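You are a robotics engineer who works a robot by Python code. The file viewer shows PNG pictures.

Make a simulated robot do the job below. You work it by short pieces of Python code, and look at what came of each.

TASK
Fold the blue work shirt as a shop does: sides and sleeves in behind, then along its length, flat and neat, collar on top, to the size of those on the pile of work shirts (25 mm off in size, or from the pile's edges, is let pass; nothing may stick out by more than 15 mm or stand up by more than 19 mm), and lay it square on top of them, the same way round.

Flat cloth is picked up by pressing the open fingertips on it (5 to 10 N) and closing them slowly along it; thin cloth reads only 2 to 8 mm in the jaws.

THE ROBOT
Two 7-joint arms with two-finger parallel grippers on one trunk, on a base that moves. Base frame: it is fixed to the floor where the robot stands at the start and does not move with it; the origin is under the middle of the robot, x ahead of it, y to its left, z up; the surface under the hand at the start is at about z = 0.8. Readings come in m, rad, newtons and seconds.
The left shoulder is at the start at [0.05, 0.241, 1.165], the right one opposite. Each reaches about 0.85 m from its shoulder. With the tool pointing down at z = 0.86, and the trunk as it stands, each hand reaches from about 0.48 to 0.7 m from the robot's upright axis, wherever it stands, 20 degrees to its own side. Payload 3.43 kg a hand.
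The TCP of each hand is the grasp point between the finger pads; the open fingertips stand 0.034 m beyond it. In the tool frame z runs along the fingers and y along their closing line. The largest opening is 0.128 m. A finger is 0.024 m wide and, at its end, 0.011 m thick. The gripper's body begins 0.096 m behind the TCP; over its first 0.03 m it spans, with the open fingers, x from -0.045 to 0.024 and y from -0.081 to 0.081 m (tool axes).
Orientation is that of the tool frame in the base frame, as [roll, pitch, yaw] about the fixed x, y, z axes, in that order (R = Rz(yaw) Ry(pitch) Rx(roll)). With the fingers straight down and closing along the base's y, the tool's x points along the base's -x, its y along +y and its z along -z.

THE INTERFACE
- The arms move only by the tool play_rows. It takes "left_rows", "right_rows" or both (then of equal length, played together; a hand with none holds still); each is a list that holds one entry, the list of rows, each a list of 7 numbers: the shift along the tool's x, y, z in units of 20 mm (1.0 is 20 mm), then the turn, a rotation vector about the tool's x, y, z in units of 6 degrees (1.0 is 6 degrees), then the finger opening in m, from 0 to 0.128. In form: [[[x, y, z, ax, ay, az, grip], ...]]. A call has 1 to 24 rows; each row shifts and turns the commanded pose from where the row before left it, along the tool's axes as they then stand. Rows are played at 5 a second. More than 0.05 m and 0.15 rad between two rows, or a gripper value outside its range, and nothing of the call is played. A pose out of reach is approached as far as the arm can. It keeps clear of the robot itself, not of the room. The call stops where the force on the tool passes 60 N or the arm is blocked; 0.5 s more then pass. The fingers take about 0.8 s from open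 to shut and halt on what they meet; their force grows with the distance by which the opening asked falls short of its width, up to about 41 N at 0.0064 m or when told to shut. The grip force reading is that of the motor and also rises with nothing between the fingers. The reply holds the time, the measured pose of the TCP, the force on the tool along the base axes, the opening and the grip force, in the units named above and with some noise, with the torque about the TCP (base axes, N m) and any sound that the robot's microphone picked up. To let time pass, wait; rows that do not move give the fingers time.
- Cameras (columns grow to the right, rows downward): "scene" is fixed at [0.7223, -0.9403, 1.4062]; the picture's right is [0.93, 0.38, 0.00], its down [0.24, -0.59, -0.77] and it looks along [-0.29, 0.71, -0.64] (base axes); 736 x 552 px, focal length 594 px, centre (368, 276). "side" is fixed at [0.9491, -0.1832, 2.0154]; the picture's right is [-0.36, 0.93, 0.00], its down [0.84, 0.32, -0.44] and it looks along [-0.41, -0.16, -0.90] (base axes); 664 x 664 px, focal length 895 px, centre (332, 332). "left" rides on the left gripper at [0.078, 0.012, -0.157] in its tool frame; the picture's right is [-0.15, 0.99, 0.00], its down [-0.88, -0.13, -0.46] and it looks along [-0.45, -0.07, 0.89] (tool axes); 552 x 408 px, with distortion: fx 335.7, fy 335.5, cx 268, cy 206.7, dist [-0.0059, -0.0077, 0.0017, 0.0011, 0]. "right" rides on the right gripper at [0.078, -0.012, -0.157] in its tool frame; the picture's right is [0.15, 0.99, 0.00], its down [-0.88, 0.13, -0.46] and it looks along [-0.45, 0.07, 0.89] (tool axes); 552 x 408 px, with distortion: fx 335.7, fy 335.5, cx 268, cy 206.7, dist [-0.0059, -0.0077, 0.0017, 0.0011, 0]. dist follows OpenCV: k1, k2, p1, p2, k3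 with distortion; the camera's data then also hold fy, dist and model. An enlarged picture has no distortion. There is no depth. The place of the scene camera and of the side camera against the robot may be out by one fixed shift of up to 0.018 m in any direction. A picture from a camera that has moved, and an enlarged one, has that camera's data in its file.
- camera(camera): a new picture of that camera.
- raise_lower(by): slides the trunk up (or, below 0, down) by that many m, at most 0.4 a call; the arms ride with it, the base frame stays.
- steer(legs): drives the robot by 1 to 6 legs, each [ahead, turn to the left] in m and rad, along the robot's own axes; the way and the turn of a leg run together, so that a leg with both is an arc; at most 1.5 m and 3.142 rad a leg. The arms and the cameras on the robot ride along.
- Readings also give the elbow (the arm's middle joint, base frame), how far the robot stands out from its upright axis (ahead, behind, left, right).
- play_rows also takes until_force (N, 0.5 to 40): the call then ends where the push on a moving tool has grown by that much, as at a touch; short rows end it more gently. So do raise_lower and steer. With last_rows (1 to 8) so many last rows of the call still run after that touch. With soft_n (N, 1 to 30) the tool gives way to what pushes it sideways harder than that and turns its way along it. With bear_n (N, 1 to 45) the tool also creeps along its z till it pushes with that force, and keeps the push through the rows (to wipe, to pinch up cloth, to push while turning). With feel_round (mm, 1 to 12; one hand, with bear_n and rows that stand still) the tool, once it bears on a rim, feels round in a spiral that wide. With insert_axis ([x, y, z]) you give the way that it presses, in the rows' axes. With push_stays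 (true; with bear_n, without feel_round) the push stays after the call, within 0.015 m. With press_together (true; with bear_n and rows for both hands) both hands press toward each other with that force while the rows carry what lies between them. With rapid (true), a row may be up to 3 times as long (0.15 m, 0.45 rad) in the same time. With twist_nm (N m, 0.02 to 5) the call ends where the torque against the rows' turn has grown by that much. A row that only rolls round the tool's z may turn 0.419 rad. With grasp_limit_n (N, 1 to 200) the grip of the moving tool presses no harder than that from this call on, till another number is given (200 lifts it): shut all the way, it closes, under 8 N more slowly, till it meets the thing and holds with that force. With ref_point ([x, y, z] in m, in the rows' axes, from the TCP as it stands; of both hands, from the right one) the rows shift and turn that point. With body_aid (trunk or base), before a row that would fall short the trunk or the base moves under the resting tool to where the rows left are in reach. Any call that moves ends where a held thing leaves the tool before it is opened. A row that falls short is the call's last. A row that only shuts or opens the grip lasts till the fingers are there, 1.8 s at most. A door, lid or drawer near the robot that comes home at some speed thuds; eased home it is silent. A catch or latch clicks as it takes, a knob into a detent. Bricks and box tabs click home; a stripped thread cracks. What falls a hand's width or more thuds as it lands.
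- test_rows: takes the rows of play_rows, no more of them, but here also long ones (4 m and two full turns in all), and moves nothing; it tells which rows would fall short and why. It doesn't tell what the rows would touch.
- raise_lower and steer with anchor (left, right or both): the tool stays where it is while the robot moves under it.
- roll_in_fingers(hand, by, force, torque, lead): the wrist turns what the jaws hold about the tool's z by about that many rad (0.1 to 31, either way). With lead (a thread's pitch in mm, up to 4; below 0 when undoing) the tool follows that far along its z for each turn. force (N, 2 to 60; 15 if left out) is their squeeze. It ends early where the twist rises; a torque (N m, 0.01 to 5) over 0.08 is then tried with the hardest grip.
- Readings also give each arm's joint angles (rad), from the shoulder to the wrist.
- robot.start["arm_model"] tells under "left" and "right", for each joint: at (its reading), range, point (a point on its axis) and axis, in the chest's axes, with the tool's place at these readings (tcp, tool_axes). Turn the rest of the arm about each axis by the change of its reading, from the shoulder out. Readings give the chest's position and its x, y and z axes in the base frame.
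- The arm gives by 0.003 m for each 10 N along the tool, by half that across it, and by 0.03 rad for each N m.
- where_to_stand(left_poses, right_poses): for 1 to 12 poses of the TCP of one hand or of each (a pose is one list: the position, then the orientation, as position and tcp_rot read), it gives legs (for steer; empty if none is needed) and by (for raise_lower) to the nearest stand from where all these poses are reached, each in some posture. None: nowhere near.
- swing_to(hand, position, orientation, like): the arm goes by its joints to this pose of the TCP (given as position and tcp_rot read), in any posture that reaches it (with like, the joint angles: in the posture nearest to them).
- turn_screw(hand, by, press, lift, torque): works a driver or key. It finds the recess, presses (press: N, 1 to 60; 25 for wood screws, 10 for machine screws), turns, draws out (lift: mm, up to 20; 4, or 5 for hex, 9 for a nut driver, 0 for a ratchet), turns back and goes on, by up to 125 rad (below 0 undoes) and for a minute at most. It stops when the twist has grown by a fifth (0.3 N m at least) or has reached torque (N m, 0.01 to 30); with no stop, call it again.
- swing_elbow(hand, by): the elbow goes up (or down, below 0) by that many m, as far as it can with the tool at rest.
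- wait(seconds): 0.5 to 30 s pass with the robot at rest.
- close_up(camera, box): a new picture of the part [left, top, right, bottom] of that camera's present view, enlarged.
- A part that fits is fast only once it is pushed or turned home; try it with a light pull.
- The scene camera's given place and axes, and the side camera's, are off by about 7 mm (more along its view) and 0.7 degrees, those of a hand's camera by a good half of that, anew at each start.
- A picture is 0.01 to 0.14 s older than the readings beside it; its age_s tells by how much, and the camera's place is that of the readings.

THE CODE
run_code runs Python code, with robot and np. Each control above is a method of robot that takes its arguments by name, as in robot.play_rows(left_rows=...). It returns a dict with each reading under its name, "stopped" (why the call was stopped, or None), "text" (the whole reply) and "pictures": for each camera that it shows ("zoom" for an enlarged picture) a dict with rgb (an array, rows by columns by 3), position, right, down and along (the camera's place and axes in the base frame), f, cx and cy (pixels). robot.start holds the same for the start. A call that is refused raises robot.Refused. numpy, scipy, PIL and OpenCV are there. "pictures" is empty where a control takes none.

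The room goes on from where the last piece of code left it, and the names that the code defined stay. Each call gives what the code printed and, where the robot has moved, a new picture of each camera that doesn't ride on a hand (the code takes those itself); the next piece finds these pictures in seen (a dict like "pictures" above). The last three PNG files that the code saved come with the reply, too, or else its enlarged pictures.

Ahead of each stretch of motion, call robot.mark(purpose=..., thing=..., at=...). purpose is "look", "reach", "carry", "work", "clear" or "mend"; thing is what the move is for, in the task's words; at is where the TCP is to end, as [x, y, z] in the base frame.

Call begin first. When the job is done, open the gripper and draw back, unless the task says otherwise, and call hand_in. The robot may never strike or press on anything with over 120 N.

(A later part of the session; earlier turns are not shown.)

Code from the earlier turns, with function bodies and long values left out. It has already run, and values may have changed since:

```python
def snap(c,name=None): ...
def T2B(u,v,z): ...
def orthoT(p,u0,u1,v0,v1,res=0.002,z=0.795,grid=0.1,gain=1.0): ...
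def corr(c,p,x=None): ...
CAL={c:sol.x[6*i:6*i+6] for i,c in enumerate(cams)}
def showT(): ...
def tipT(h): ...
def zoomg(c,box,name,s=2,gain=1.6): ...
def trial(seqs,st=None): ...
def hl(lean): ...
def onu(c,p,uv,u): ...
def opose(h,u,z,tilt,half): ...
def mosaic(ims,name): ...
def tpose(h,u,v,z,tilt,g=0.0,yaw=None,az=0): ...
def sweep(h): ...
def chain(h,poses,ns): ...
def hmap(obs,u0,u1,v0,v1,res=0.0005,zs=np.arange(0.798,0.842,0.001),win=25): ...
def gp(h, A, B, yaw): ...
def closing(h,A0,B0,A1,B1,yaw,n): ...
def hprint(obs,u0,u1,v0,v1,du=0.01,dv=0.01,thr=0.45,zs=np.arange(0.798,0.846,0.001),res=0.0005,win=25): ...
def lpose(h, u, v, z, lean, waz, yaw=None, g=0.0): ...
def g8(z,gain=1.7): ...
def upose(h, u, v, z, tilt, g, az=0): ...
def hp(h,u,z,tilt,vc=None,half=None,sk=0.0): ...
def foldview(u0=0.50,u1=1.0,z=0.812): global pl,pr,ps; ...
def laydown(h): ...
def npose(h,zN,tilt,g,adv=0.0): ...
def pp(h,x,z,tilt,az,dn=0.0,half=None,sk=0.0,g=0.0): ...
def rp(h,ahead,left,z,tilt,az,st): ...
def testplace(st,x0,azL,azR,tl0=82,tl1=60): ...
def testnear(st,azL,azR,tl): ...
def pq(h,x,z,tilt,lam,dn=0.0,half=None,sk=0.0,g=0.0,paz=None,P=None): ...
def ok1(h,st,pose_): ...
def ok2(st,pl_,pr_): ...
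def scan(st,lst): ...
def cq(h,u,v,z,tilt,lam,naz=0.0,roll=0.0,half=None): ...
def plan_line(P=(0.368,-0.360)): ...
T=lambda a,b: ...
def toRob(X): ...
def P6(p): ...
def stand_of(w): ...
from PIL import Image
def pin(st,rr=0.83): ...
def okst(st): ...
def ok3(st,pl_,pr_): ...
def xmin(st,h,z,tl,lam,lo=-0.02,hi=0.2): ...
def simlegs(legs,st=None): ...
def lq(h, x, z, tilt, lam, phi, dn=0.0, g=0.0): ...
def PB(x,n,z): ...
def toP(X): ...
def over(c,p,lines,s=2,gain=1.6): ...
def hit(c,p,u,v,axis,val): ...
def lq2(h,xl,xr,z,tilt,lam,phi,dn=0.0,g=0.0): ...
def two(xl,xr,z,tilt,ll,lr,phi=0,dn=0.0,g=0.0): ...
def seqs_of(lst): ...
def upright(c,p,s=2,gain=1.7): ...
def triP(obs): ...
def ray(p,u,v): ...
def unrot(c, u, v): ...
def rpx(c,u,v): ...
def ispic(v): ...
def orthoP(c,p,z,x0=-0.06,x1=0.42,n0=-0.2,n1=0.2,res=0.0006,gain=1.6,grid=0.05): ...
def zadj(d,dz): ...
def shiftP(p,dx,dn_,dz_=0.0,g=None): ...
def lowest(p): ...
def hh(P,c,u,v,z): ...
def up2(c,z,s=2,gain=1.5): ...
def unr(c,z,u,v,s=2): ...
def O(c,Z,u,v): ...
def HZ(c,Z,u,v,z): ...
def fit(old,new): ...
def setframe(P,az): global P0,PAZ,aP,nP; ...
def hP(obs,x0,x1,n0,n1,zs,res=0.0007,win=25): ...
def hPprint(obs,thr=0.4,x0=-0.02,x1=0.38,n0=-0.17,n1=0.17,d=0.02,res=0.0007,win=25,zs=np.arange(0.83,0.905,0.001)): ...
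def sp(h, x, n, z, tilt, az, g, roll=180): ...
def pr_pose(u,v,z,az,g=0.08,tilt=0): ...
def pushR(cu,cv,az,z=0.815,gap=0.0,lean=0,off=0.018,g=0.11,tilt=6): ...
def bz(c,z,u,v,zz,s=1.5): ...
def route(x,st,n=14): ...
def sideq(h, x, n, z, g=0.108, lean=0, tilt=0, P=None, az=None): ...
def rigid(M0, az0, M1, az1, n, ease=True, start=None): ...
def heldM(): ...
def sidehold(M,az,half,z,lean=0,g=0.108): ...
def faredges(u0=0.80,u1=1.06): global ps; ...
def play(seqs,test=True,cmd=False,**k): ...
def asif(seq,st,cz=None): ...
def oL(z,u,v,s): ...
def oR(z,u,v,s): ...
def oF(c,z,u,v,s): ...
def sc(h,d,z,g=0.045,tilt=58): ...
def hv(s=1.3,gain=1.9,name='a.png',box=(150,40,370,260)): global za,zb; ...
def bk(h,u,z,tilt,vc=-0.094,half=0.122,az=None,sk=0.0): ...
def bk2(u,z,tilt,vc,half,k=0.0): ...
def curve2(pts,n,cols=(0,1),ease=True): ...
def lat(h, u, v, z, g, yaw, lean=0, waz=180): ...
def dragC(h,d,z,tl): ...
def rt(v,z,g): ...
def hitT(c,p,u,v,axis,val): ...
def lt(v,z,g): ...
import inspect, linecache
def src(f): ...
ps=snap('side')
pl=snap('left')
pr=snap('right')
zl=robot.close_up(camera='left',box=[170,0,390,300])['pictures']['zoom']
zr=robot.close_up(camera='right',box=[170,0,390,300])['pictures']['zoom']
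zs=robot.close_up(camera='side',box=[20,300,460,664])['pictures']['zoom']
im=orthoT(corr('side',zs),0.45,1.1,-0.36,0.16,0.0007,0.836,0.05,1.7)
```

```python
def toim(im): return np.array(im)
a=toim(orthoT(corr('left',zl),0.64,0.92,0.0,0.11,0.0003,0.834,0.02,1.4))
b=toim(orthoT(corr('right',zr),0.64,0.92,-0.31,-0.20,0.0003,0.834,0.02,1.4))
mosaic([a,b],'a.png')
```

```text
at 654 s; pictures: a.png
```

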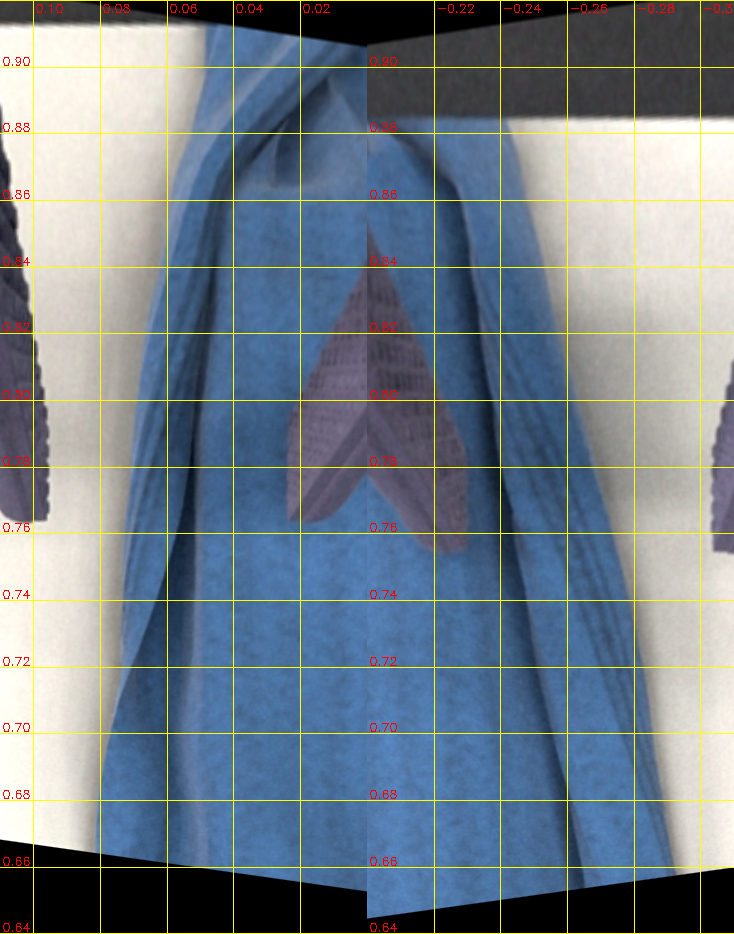

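```python
robot.mark(purpose='reach',thing='side seams of the blue work shirt',at=T2B(0.742,0.071,0.854).tolist())
sl=chain('left',[lat('left',0.742,0.071,0.85,0.026,0,0),lat('left',0.742,0.071,0.821,0.026,0,0)],[4,4])
sr=chain('right',[lat('right',0.735,-0.2635,0.85,0.035,0,0),lat('right',0.735,-0.2635,0.824,0.035,0,0)],[4,4])
r=play({'left':sl,'right':sr})
showT(); print(tipT('left'),tipT('right'))
hv(1.3,1.5)
zc=zoomg('scene',[270,220,700,552],'c.png',1.5,1.5)
```

```text
t 656.1 stopped None base (np.float64(0.196), np.float64(-0.072), np.float64(0.1)) chest z 1.1384 out [0.6, 0.28, 0.42, 0.46]
  left [0.7442 0.073  0.8667] z [ 0.   -0.01 -1.  ] y [ 0.    1.   -0.01] F [-1.2  7.9 11.4] w 0.0274 gf 0.1 el [0.53 0.28 1.16] q [ 1.66  0.42 -1.84  1.27  1.72 -1.36  0.82]
  right [ 0.7336 -0.2644  0.8589] z [ 0.01 -0.01 -1.  ] y [-0.    1.   -0.01] F [-0.5 -1.6  2.2] w 0.0344 gf 0.1 el [ 0.52 -0.46  1.16] q [ 1.68  0.55 -1.9   1.37  1.72 -1.33  0.79]
[0.7443196  0.07255449 0.83270312] [ 0.73388719 -0.26454256  0.82490136]
at 656 s; pictures: scene, side, a.png, c.png
```

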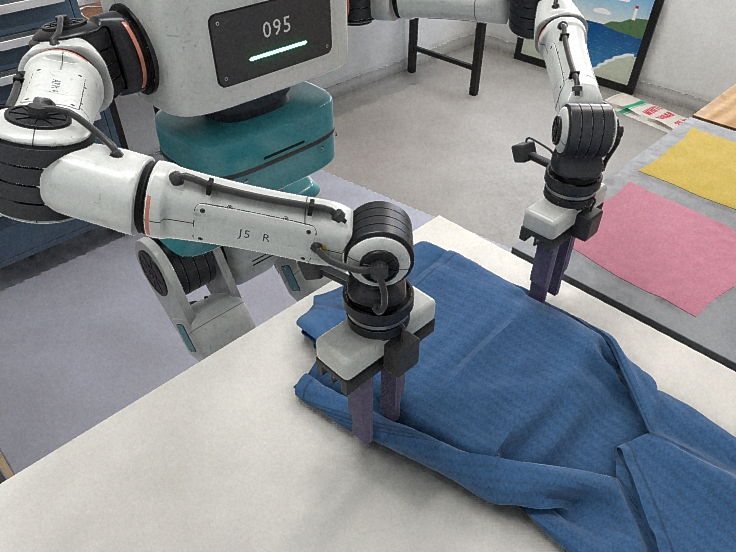

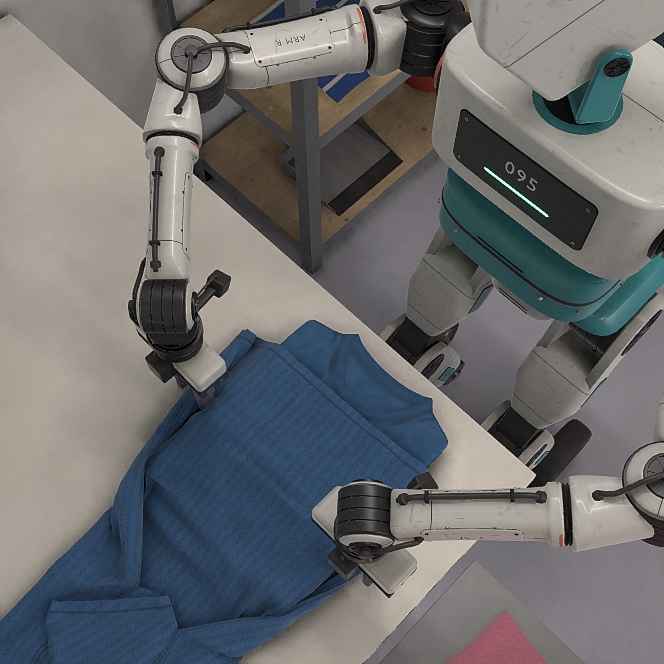

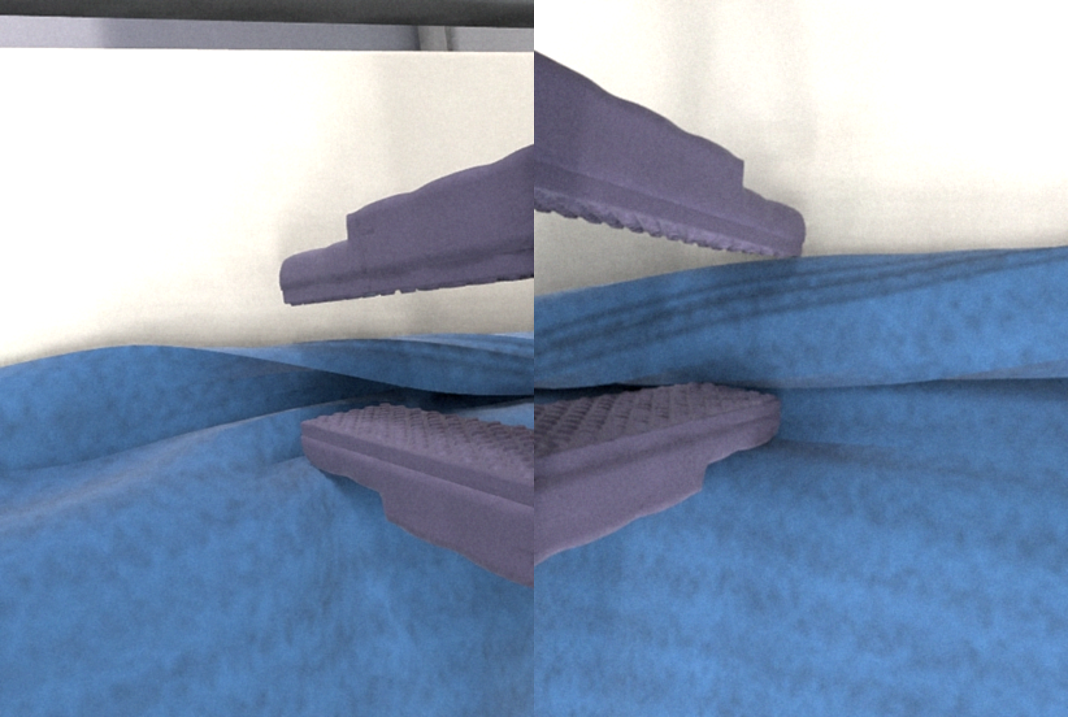

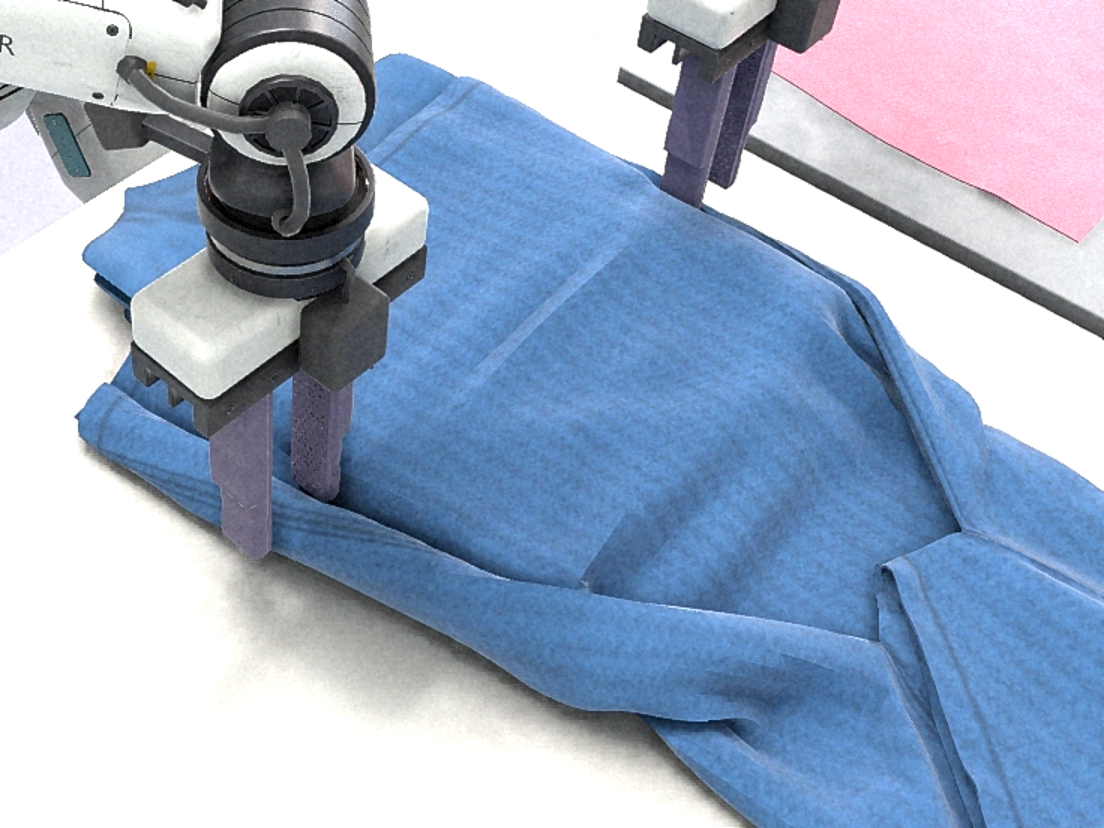

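```python
sl=chain('left',[lat('left',0.741,0.0745,0.838,0.024,0,0),lat('left',0.729,0.0775,0.836,0.024,0,0),lat('left',0.729,0.0775,0.815,0.024,0,0)],[1,2,3])
r=play({'left':sl},cmd=True)
showT(); print(tipT('left'),tipT('right'))
hv(1.3,1.5)
```

```text
t 658.6 stopped None base (np.float64(0.196), np.float64(-0.072), np.float64(0.1)) chest z 1.1385 out [0.59, 0.28, 0.43, 0.46]
  left [0.7301 0.0771 0.8495] z [ 0.    0.01 -1.  ] y [-0.    1.    0.01] F [-2.5  2.1  1.8] w 0.0245 gf 0.0 el [0.53 0.29 1.15] q [ 1.64  0.45 -1.85  1.35  1.68 -1.34  0.88]
  right [ 0.7352 -0.2636  0.8587] z [ 0.01 -0.01 -1.  ] y [-0.    1.   -0.01] F [ 0.6 -1.4  0.6] w 0.0346 gf 0.0 el [ 0.51 -0.46  1.16] q [ 1.69  0.55 -1.9   1.37  1.72 -1.33  0.79]
[0.7301224  0.07729639 0.8155006 ] [ 0.73533155 -0.26375978  0.82470096]
at 659 s; pictures: scene, side, a.png
```

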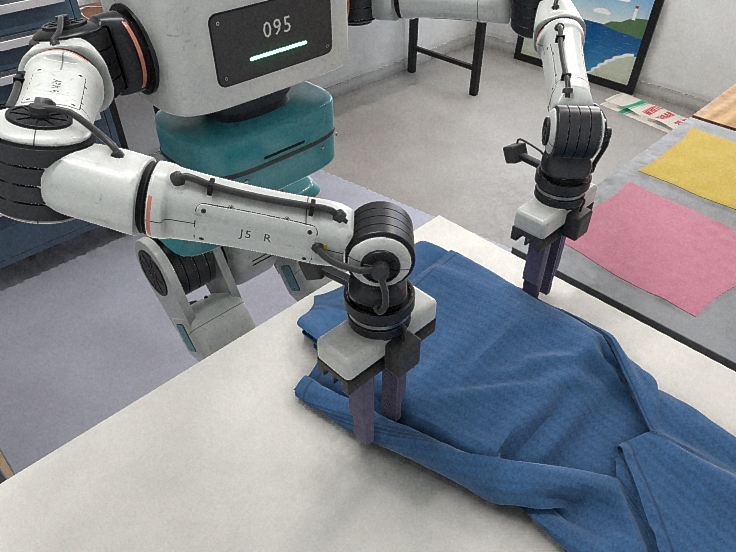

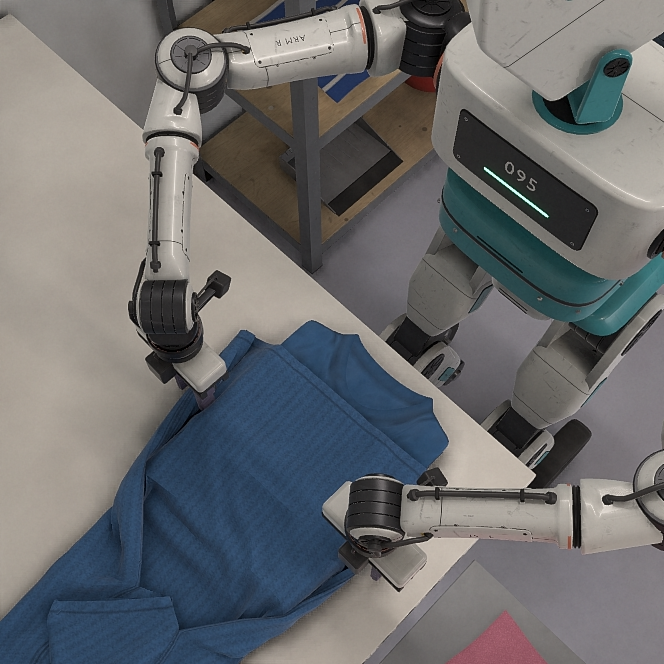

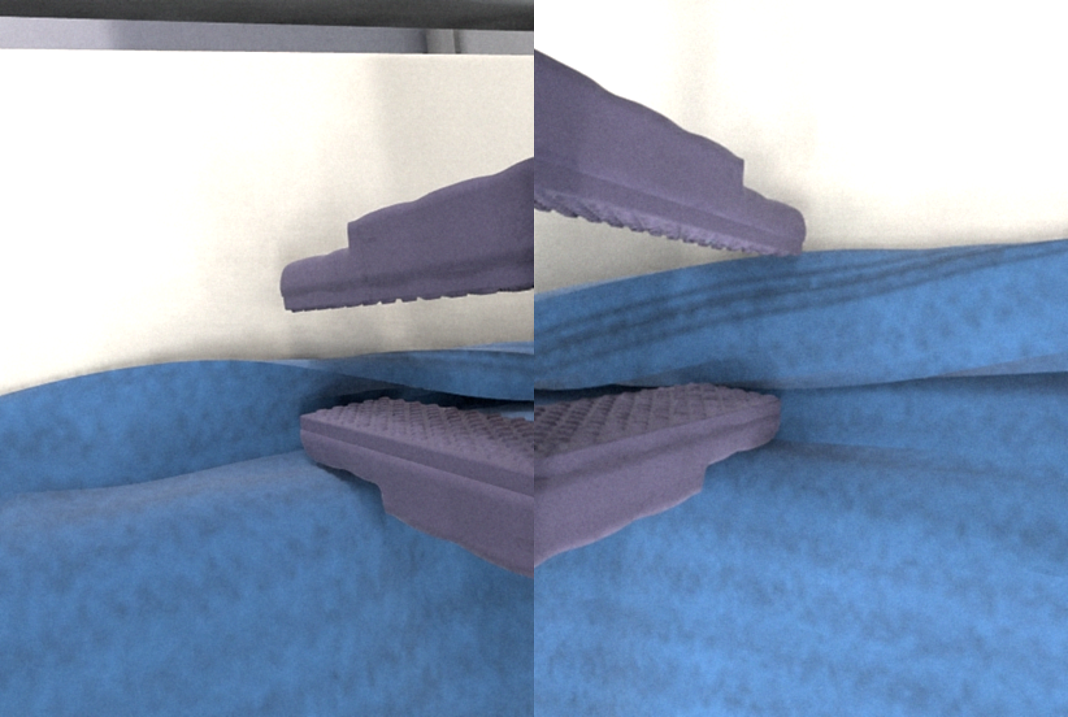

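```python
robot.mark(purpose='work',thing='side seams of the blue work shirt',at=T2B(0.729,0.06,0.895).tolist())
sl=chain('left',[lat('left',0.729,0.0765,0.816,0.0,0,0)]*2,[4,2])
sr=chain('right',[lat('right',0.735,-0.2635,0.824,0.0,0,0)]*2,[4,2])
r=play({'left':sl,'right':sr},cmd=True)
showT()
sl=chain('left',[lat('left',0.729,0.066,0.862,0.0,0,0)],[4])
sr=chain('right',[lat('right',0.733,-0.25,0.866,0.0,0,0)],[4])
r=play({'left':sl,'right':sr},cmd=True)
showT()
hv(1.3,1.5)
zc=zoomg('scene',[270,220,700,552],'c.png',1.5,1.5)
```

```text
t 660.3 stopped None base (np.float64(0.196), np.float64(-0.072), np.float64(0.1)) chest z 1.1385 out [0.59, 0.28, 0.43, 0.46]
  left [0.7309 0.0759 0.8498] z [ 0.    0.01 -1.  ] y [-0.    1.    0.01] F [-2.9  2.3  0.7] w 0.002 gf 41.3 el [0.53 0.29 1.15] q [ 1.64  0.45 -1.85  1.35  1.68 -1.34  0.88]
  right [ 0.7355 -0.2634  0.8584] z [ 0. -0. -1.] y [-0.  1. -0.] F [-0.3 -0.1  0.3] w 0.0137 gf 0.2 el [ 0.51 -0.46  1.16] q [ 1.68  0.55 -1.9   1.37  1.72 -1.33  0.79]
t 661.9 stopped None base (np.float64(0.196), np.float64(-0.072), np.float64(0.1)) chest z 1.1384 out [0.59, 0.28, 0.42, 0.45]
  left [0.7309 0.0651 0.8964] z [ 0.    0.01 -1.  ] y [-0.    1.    0.01] F [-2.3  3.6 -1.8] w 0.0023 gf 13.5 el [0.53 0.28 1.18] q [ 1.72  0.43 -1.82  1.35  1.74 -1.42  0.89]
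  right [ 0.7333 -0.2497  0.9003] z [ 0. -0. -1.] y [-0.  1. -0.] F [-1.   0.8  0.1] w 0.0027 gf 13.5 el [ 0.52 -0.45  1.19] q [ 1.76  0.53 -1.88  1.38  1.77 -1.4   0.81]
at 662 s; pictures: scene, side, a.png, c.png
```

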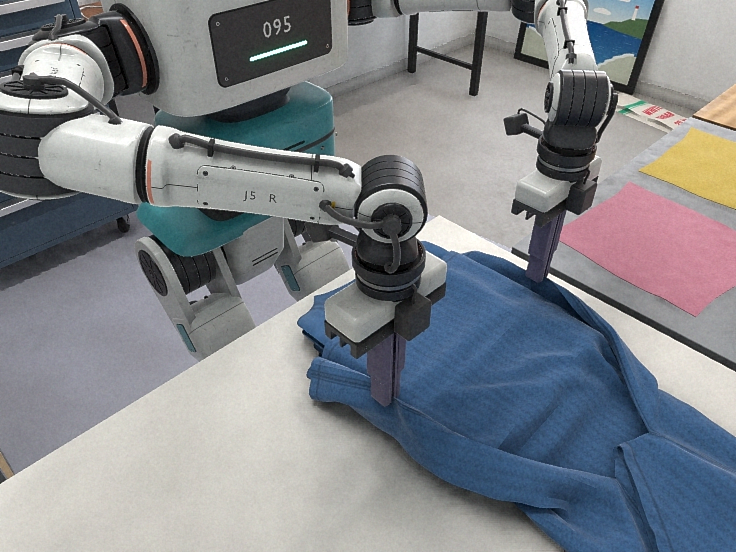

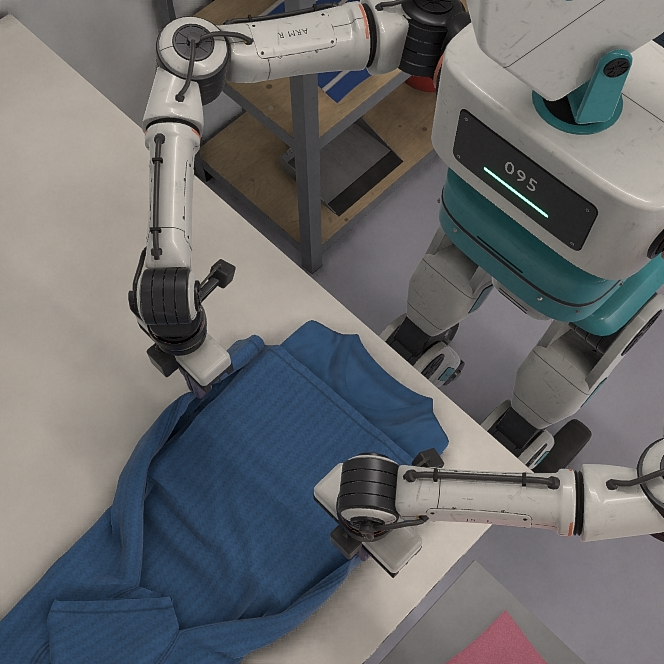

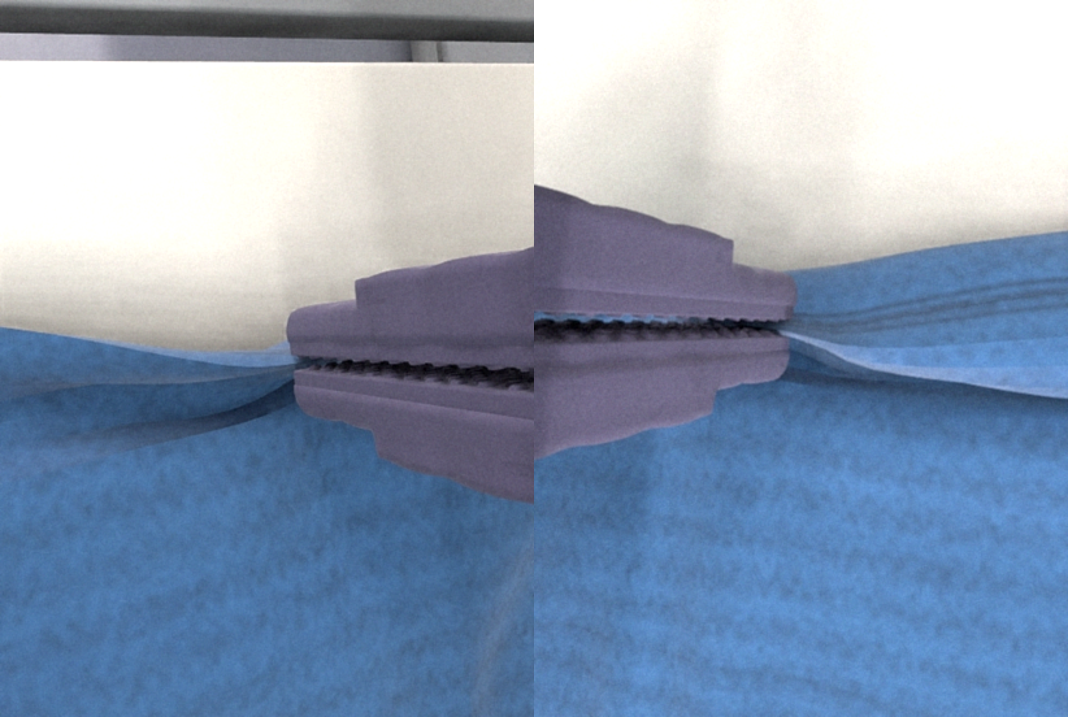

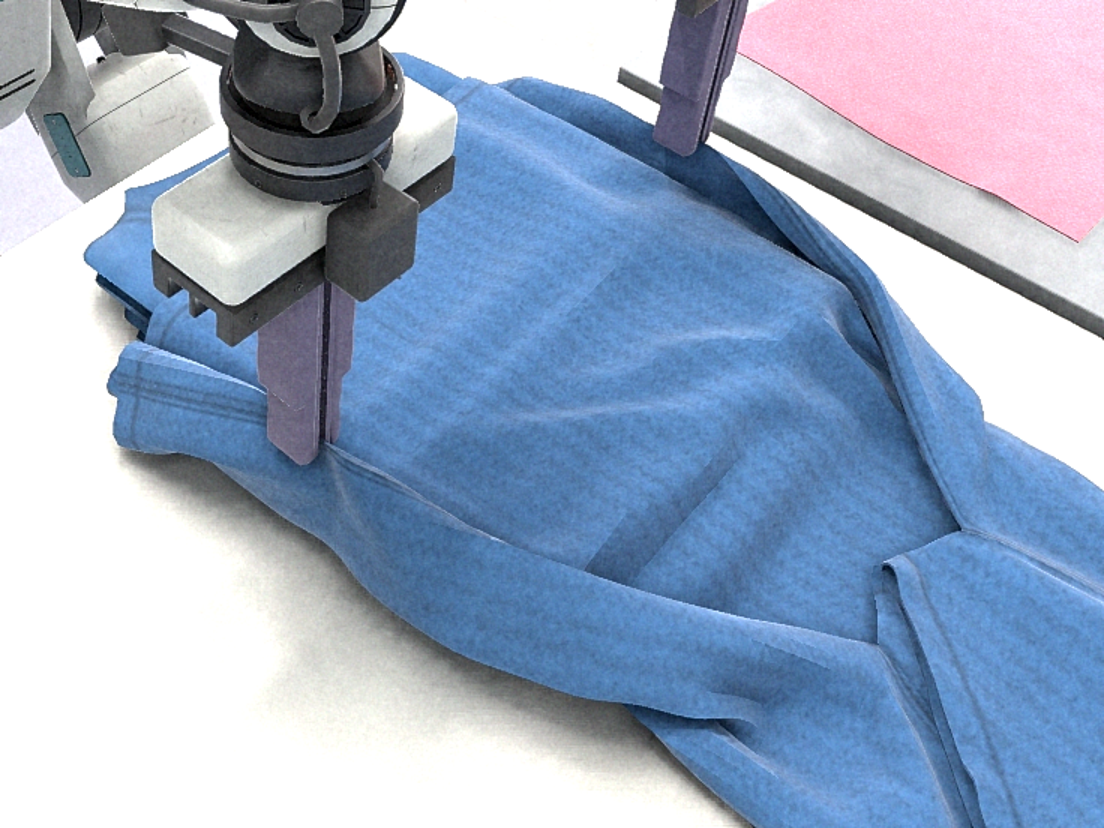

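```python
robot.mark(purpose='work',thing='left side of the blue work shirt (fold in)',at=T2B(0.712,-0.045,0.90).tolist())
cl=curve2([[0.729,0.066,0.862],[0.727,0.05,0.895],[0.72,0.0,0.905],[0.712,-0.042,0.872]],12,cols=(0,1,2))
cr=curve2([[0.733,-0.25,0.866,0],[0.728,-0.24,0.895,5],[0.722,-0.228,0.905,8]],12,cols=(0,1,2))
sl=[lat('left',*p,0.0,0,0) for p in cl]
sr=[lat('right',*p[:3],0.0,0,p[3],-90) for p in cr]
r=play({'left':sl,'right':sr},cmd=True)
showT()
pl=snap('left'); pr=snap('right')
zs=robot.close_up(camera='side',box=[20,300,460,664])['pictures']['zoom']
a=toim(orthoT(corr('left',pl),0.5,1.0,-0.3,0.14,0.0008,0.845,0.05,1.4))
b=toim(orthoT(corr('side',zs),0.5,1.0,-0.3,0.14,0.0008,0.845,0.05,1.8))
mosaic([a,b],'a.png')
zc=zoomg('scene',[270,220,700,552],'c.png',1.5,1.5)
```

```text
t 664.8 stopped None base (np.float64(0.196), np.float64(-0.072), np.float64(0.1)) chest z 1.1393 out [0.58, 0.28, 0.34, 0.47]
  left [ 0.7138 -0.0425  0.9054] z [ 0.   -0.01 -1.  ] y [-0.    1.   -0.01] F [-1.5  3.5 -0.4] w 0.0023 gf 13.6 el [0.55 0.21 1.18] q [ 1.71  0.18 -1.78  1.25  1.76 -1.44  1.04]
  right [ 0.7219 -0.2328  0.9386] z [ 0.    0.14 -0.99] y [-0.    0.99  0.14] F [ 0.7 -0.7  0.5] w 0.0027 gf 13.2 el [ 0.5  -0.47  1.19] q [ 1.78  0.6  -1.79  1.45  1.85 -1.39  0.81]
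at 665 s; pictures: scene, side, a.png, c.png
```

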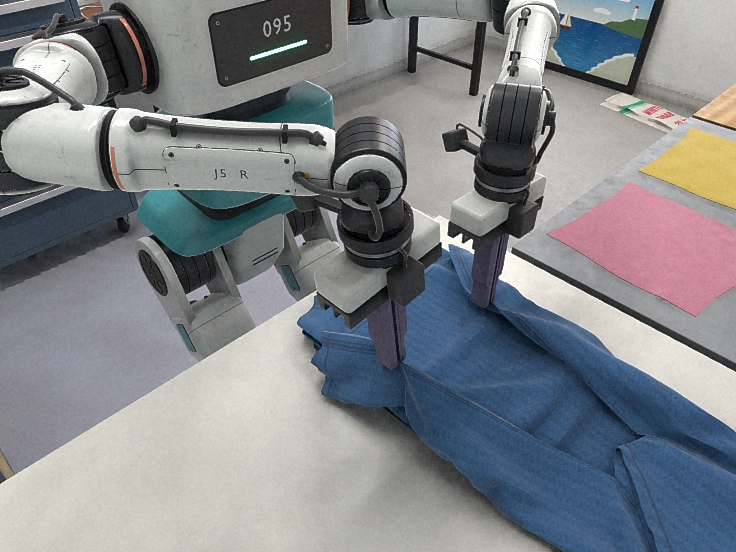

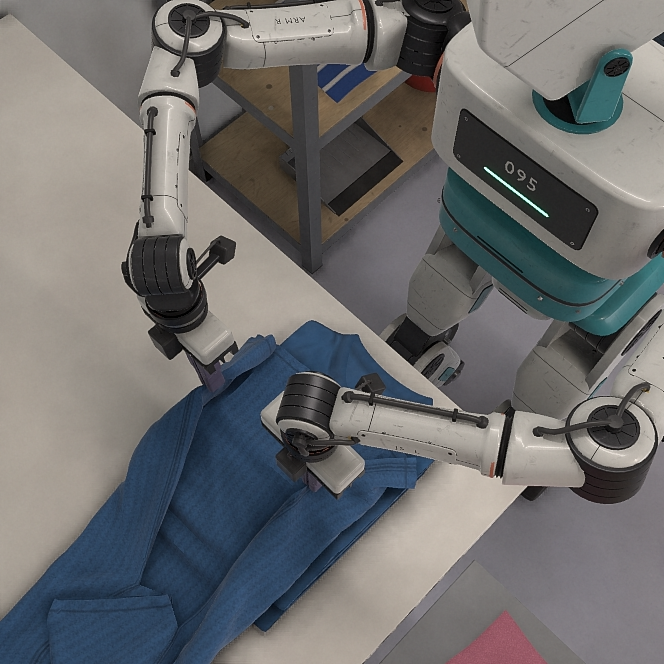

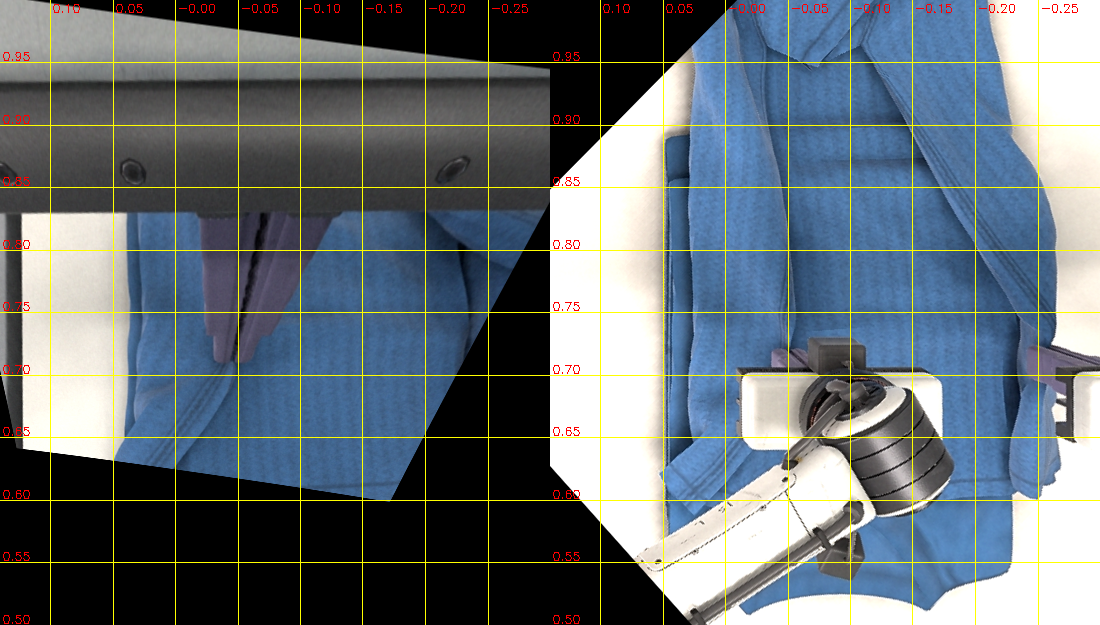

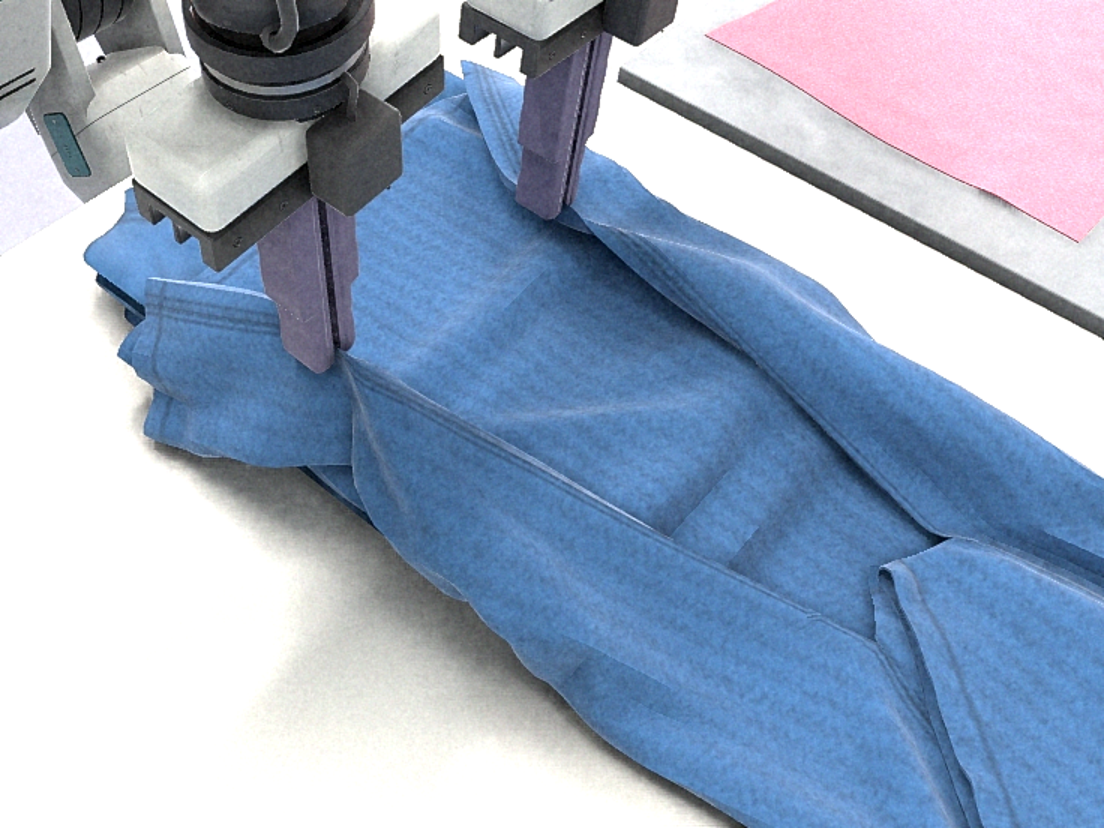

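```python
sl=chain('left',[lat('left',0.714,-0.026,0.851,0.0,0,0)],[4])
r=play({'left':sl},cmd=True)
showT()
def look2(u0=0.5,u1=1.0,v0=-0.3,v1=0.14,res=0.0006,z=0.845,name='a.png',hand='left'):
    global zs,pl,pr
    pl=snap('left'); pr=snap('right')
    zs=robot.close_up(camera='side',box=[20,300,460,664])['pictures']['zoom']
    b=toim(orthoT(corr('side',zs),u0,u1,v0,v1,res,z,0.05,1.8))
    ims=[b]
    if hand: ims.append(toim(orthoT(corr(hand,pl if hand=='left' else pr),u0,u1,v0,v1,res,z,0.05,1.4)))
    mosaic(ims,name)
look2()
zc=zoomg('scene',[270,220,700,552],'c.png',1.5,1.5)
```

```text
t 666.4 stopped None base (np.float64(0.196), np.float64(-0.072), np.float64(0.1)) chest z 1.1399 out [0.58, 0.28, 0.36, 0.47]
  left [ 0.7154 -0.0262  0.8856] z [ 0.01 -0.   -1.  ] y [-0.  1. -0.] F [-2.8  0.1  1.1] w 0.0023 gf 13.8 el [0.55 0.22 1.17] q [ 1.69  0.22 -1.82  1.28  1.74 -1.39  1.03]
  right [ 0.7218 -0.233   0.9384] z [ 0.    0.14 -0.99] y [-0.    0.99  0.14] F [ 0.7 -0.8  0.5] w 0.0027 gf 13.7 el [ 0.5  -0.47  1.19] q [ 1.78  0.6  -1.79  1.45  1.85 -1.39  0.81]
at 667 s; pictures: scene, side, a.png, c.png
```

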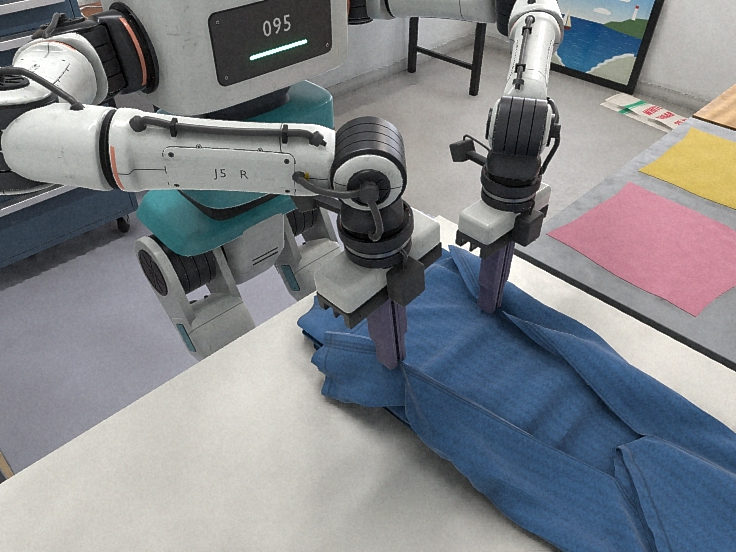

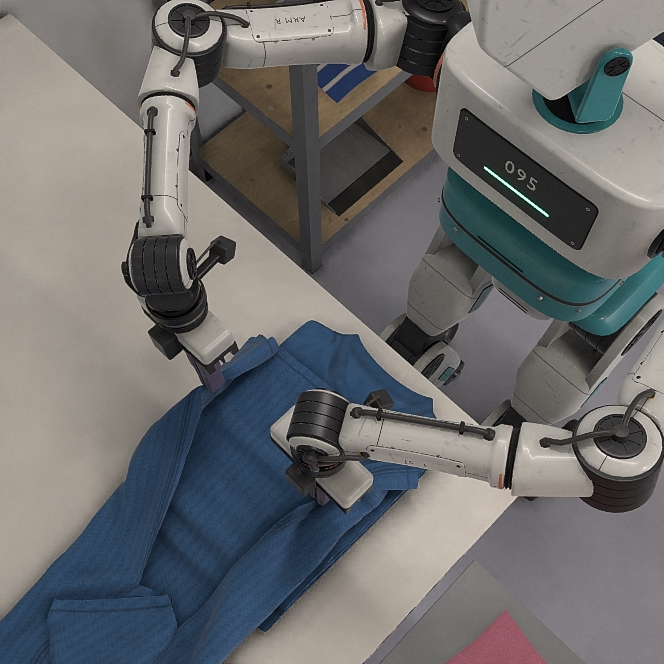

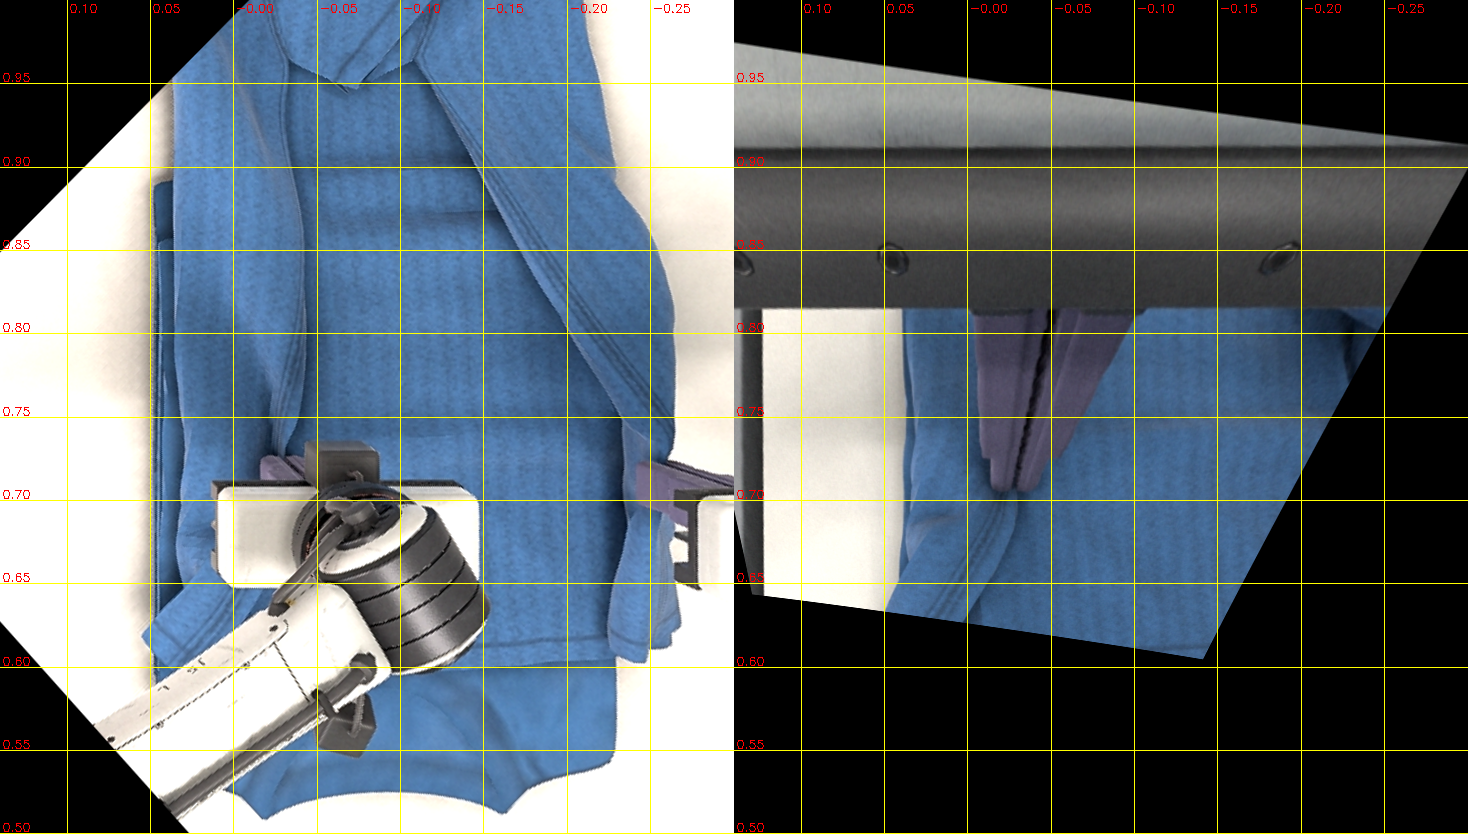

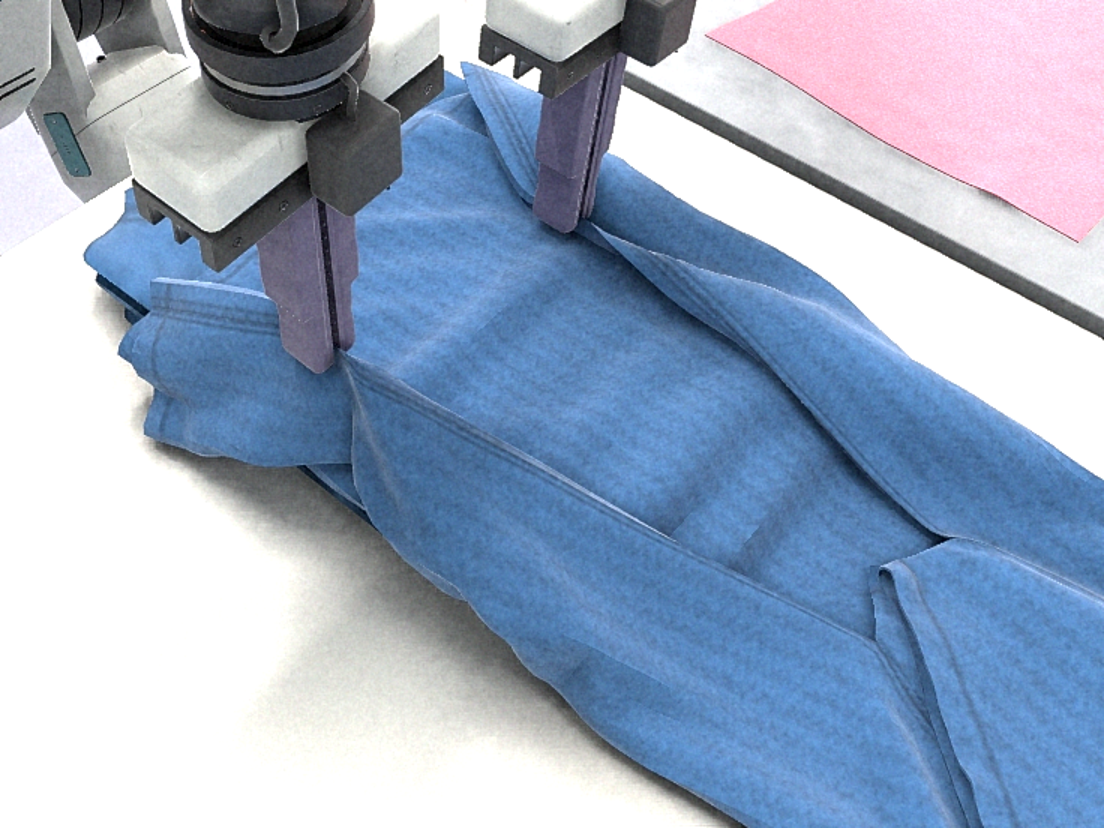

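```python
robot.mark(purpose='work',thing='right side of the blue work shirt (fold in)',at=T2B(0.70,-0.125,0.905).tolist())
sl=chain('left',[lat('left',0.714,-0.030,0.852,0.02,0,0),lat('left',0.712,-0.032,0.885,0.028,0,0),lat('left',0.69,-0.01,0.925,0.035,0,0),lat('left',0.645,0.065,0.935,0.04,0,0),lat('left',0.645,0.065,0.935,0.04,0,0)],[4,2,2,5,5])
cr=curve2([[0.722,-0.228,0.905,8],[0.712,-0.18,0.905,3],[0.70,-0.128,0.872,0]],10,cols=(0,1,2))
sr=[lat('right',0.722,-0.228,0.905,0.0,0,8,-90)]*8+[lat('right',*p[:3],0.0,0,p[3],-90) for p in cr]
print(trial({'left':sl,'right':sr}))
r=play({'left':sl,'right':sr},cmd=True)
showT()
look2(hand='right')
zc=zoomg('scene',[270,220,700,552],'c.png',1.5,1.5)
```

```text
every row is in reach
t 670.6 stopped None base (np.float64(0.196), np.float64(-0.072), np.float64(0.1)) chest z 1.1393 out [0.56, 0.28, 0.46, 0.37]
  left [0.6462 0.0647 0.9684] z [ 0.  0. -1.] y [-0.  1.  0.] F [-2.2  2.9 -1.6] w 0.0401 gf 0.1 el [0.5  0.33 1.22] q [ 1.87  0.59 -1.75  1.74  1.81 -1.52  1.12]
  right [ 0.7008 -0.1274  0.9063] z [ 0. -0. -1.] y [-0.  1. -0.] F [-0.5  0.3  2.1] w 0.0027 gf 13.4 el [ 0.54 -0.38  1.19] q [ 1.76  0.27 -1.84  1.38  1.79 -1.4   1.07]
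at 671 s; pictures: scene, side, a.png, c.png
```

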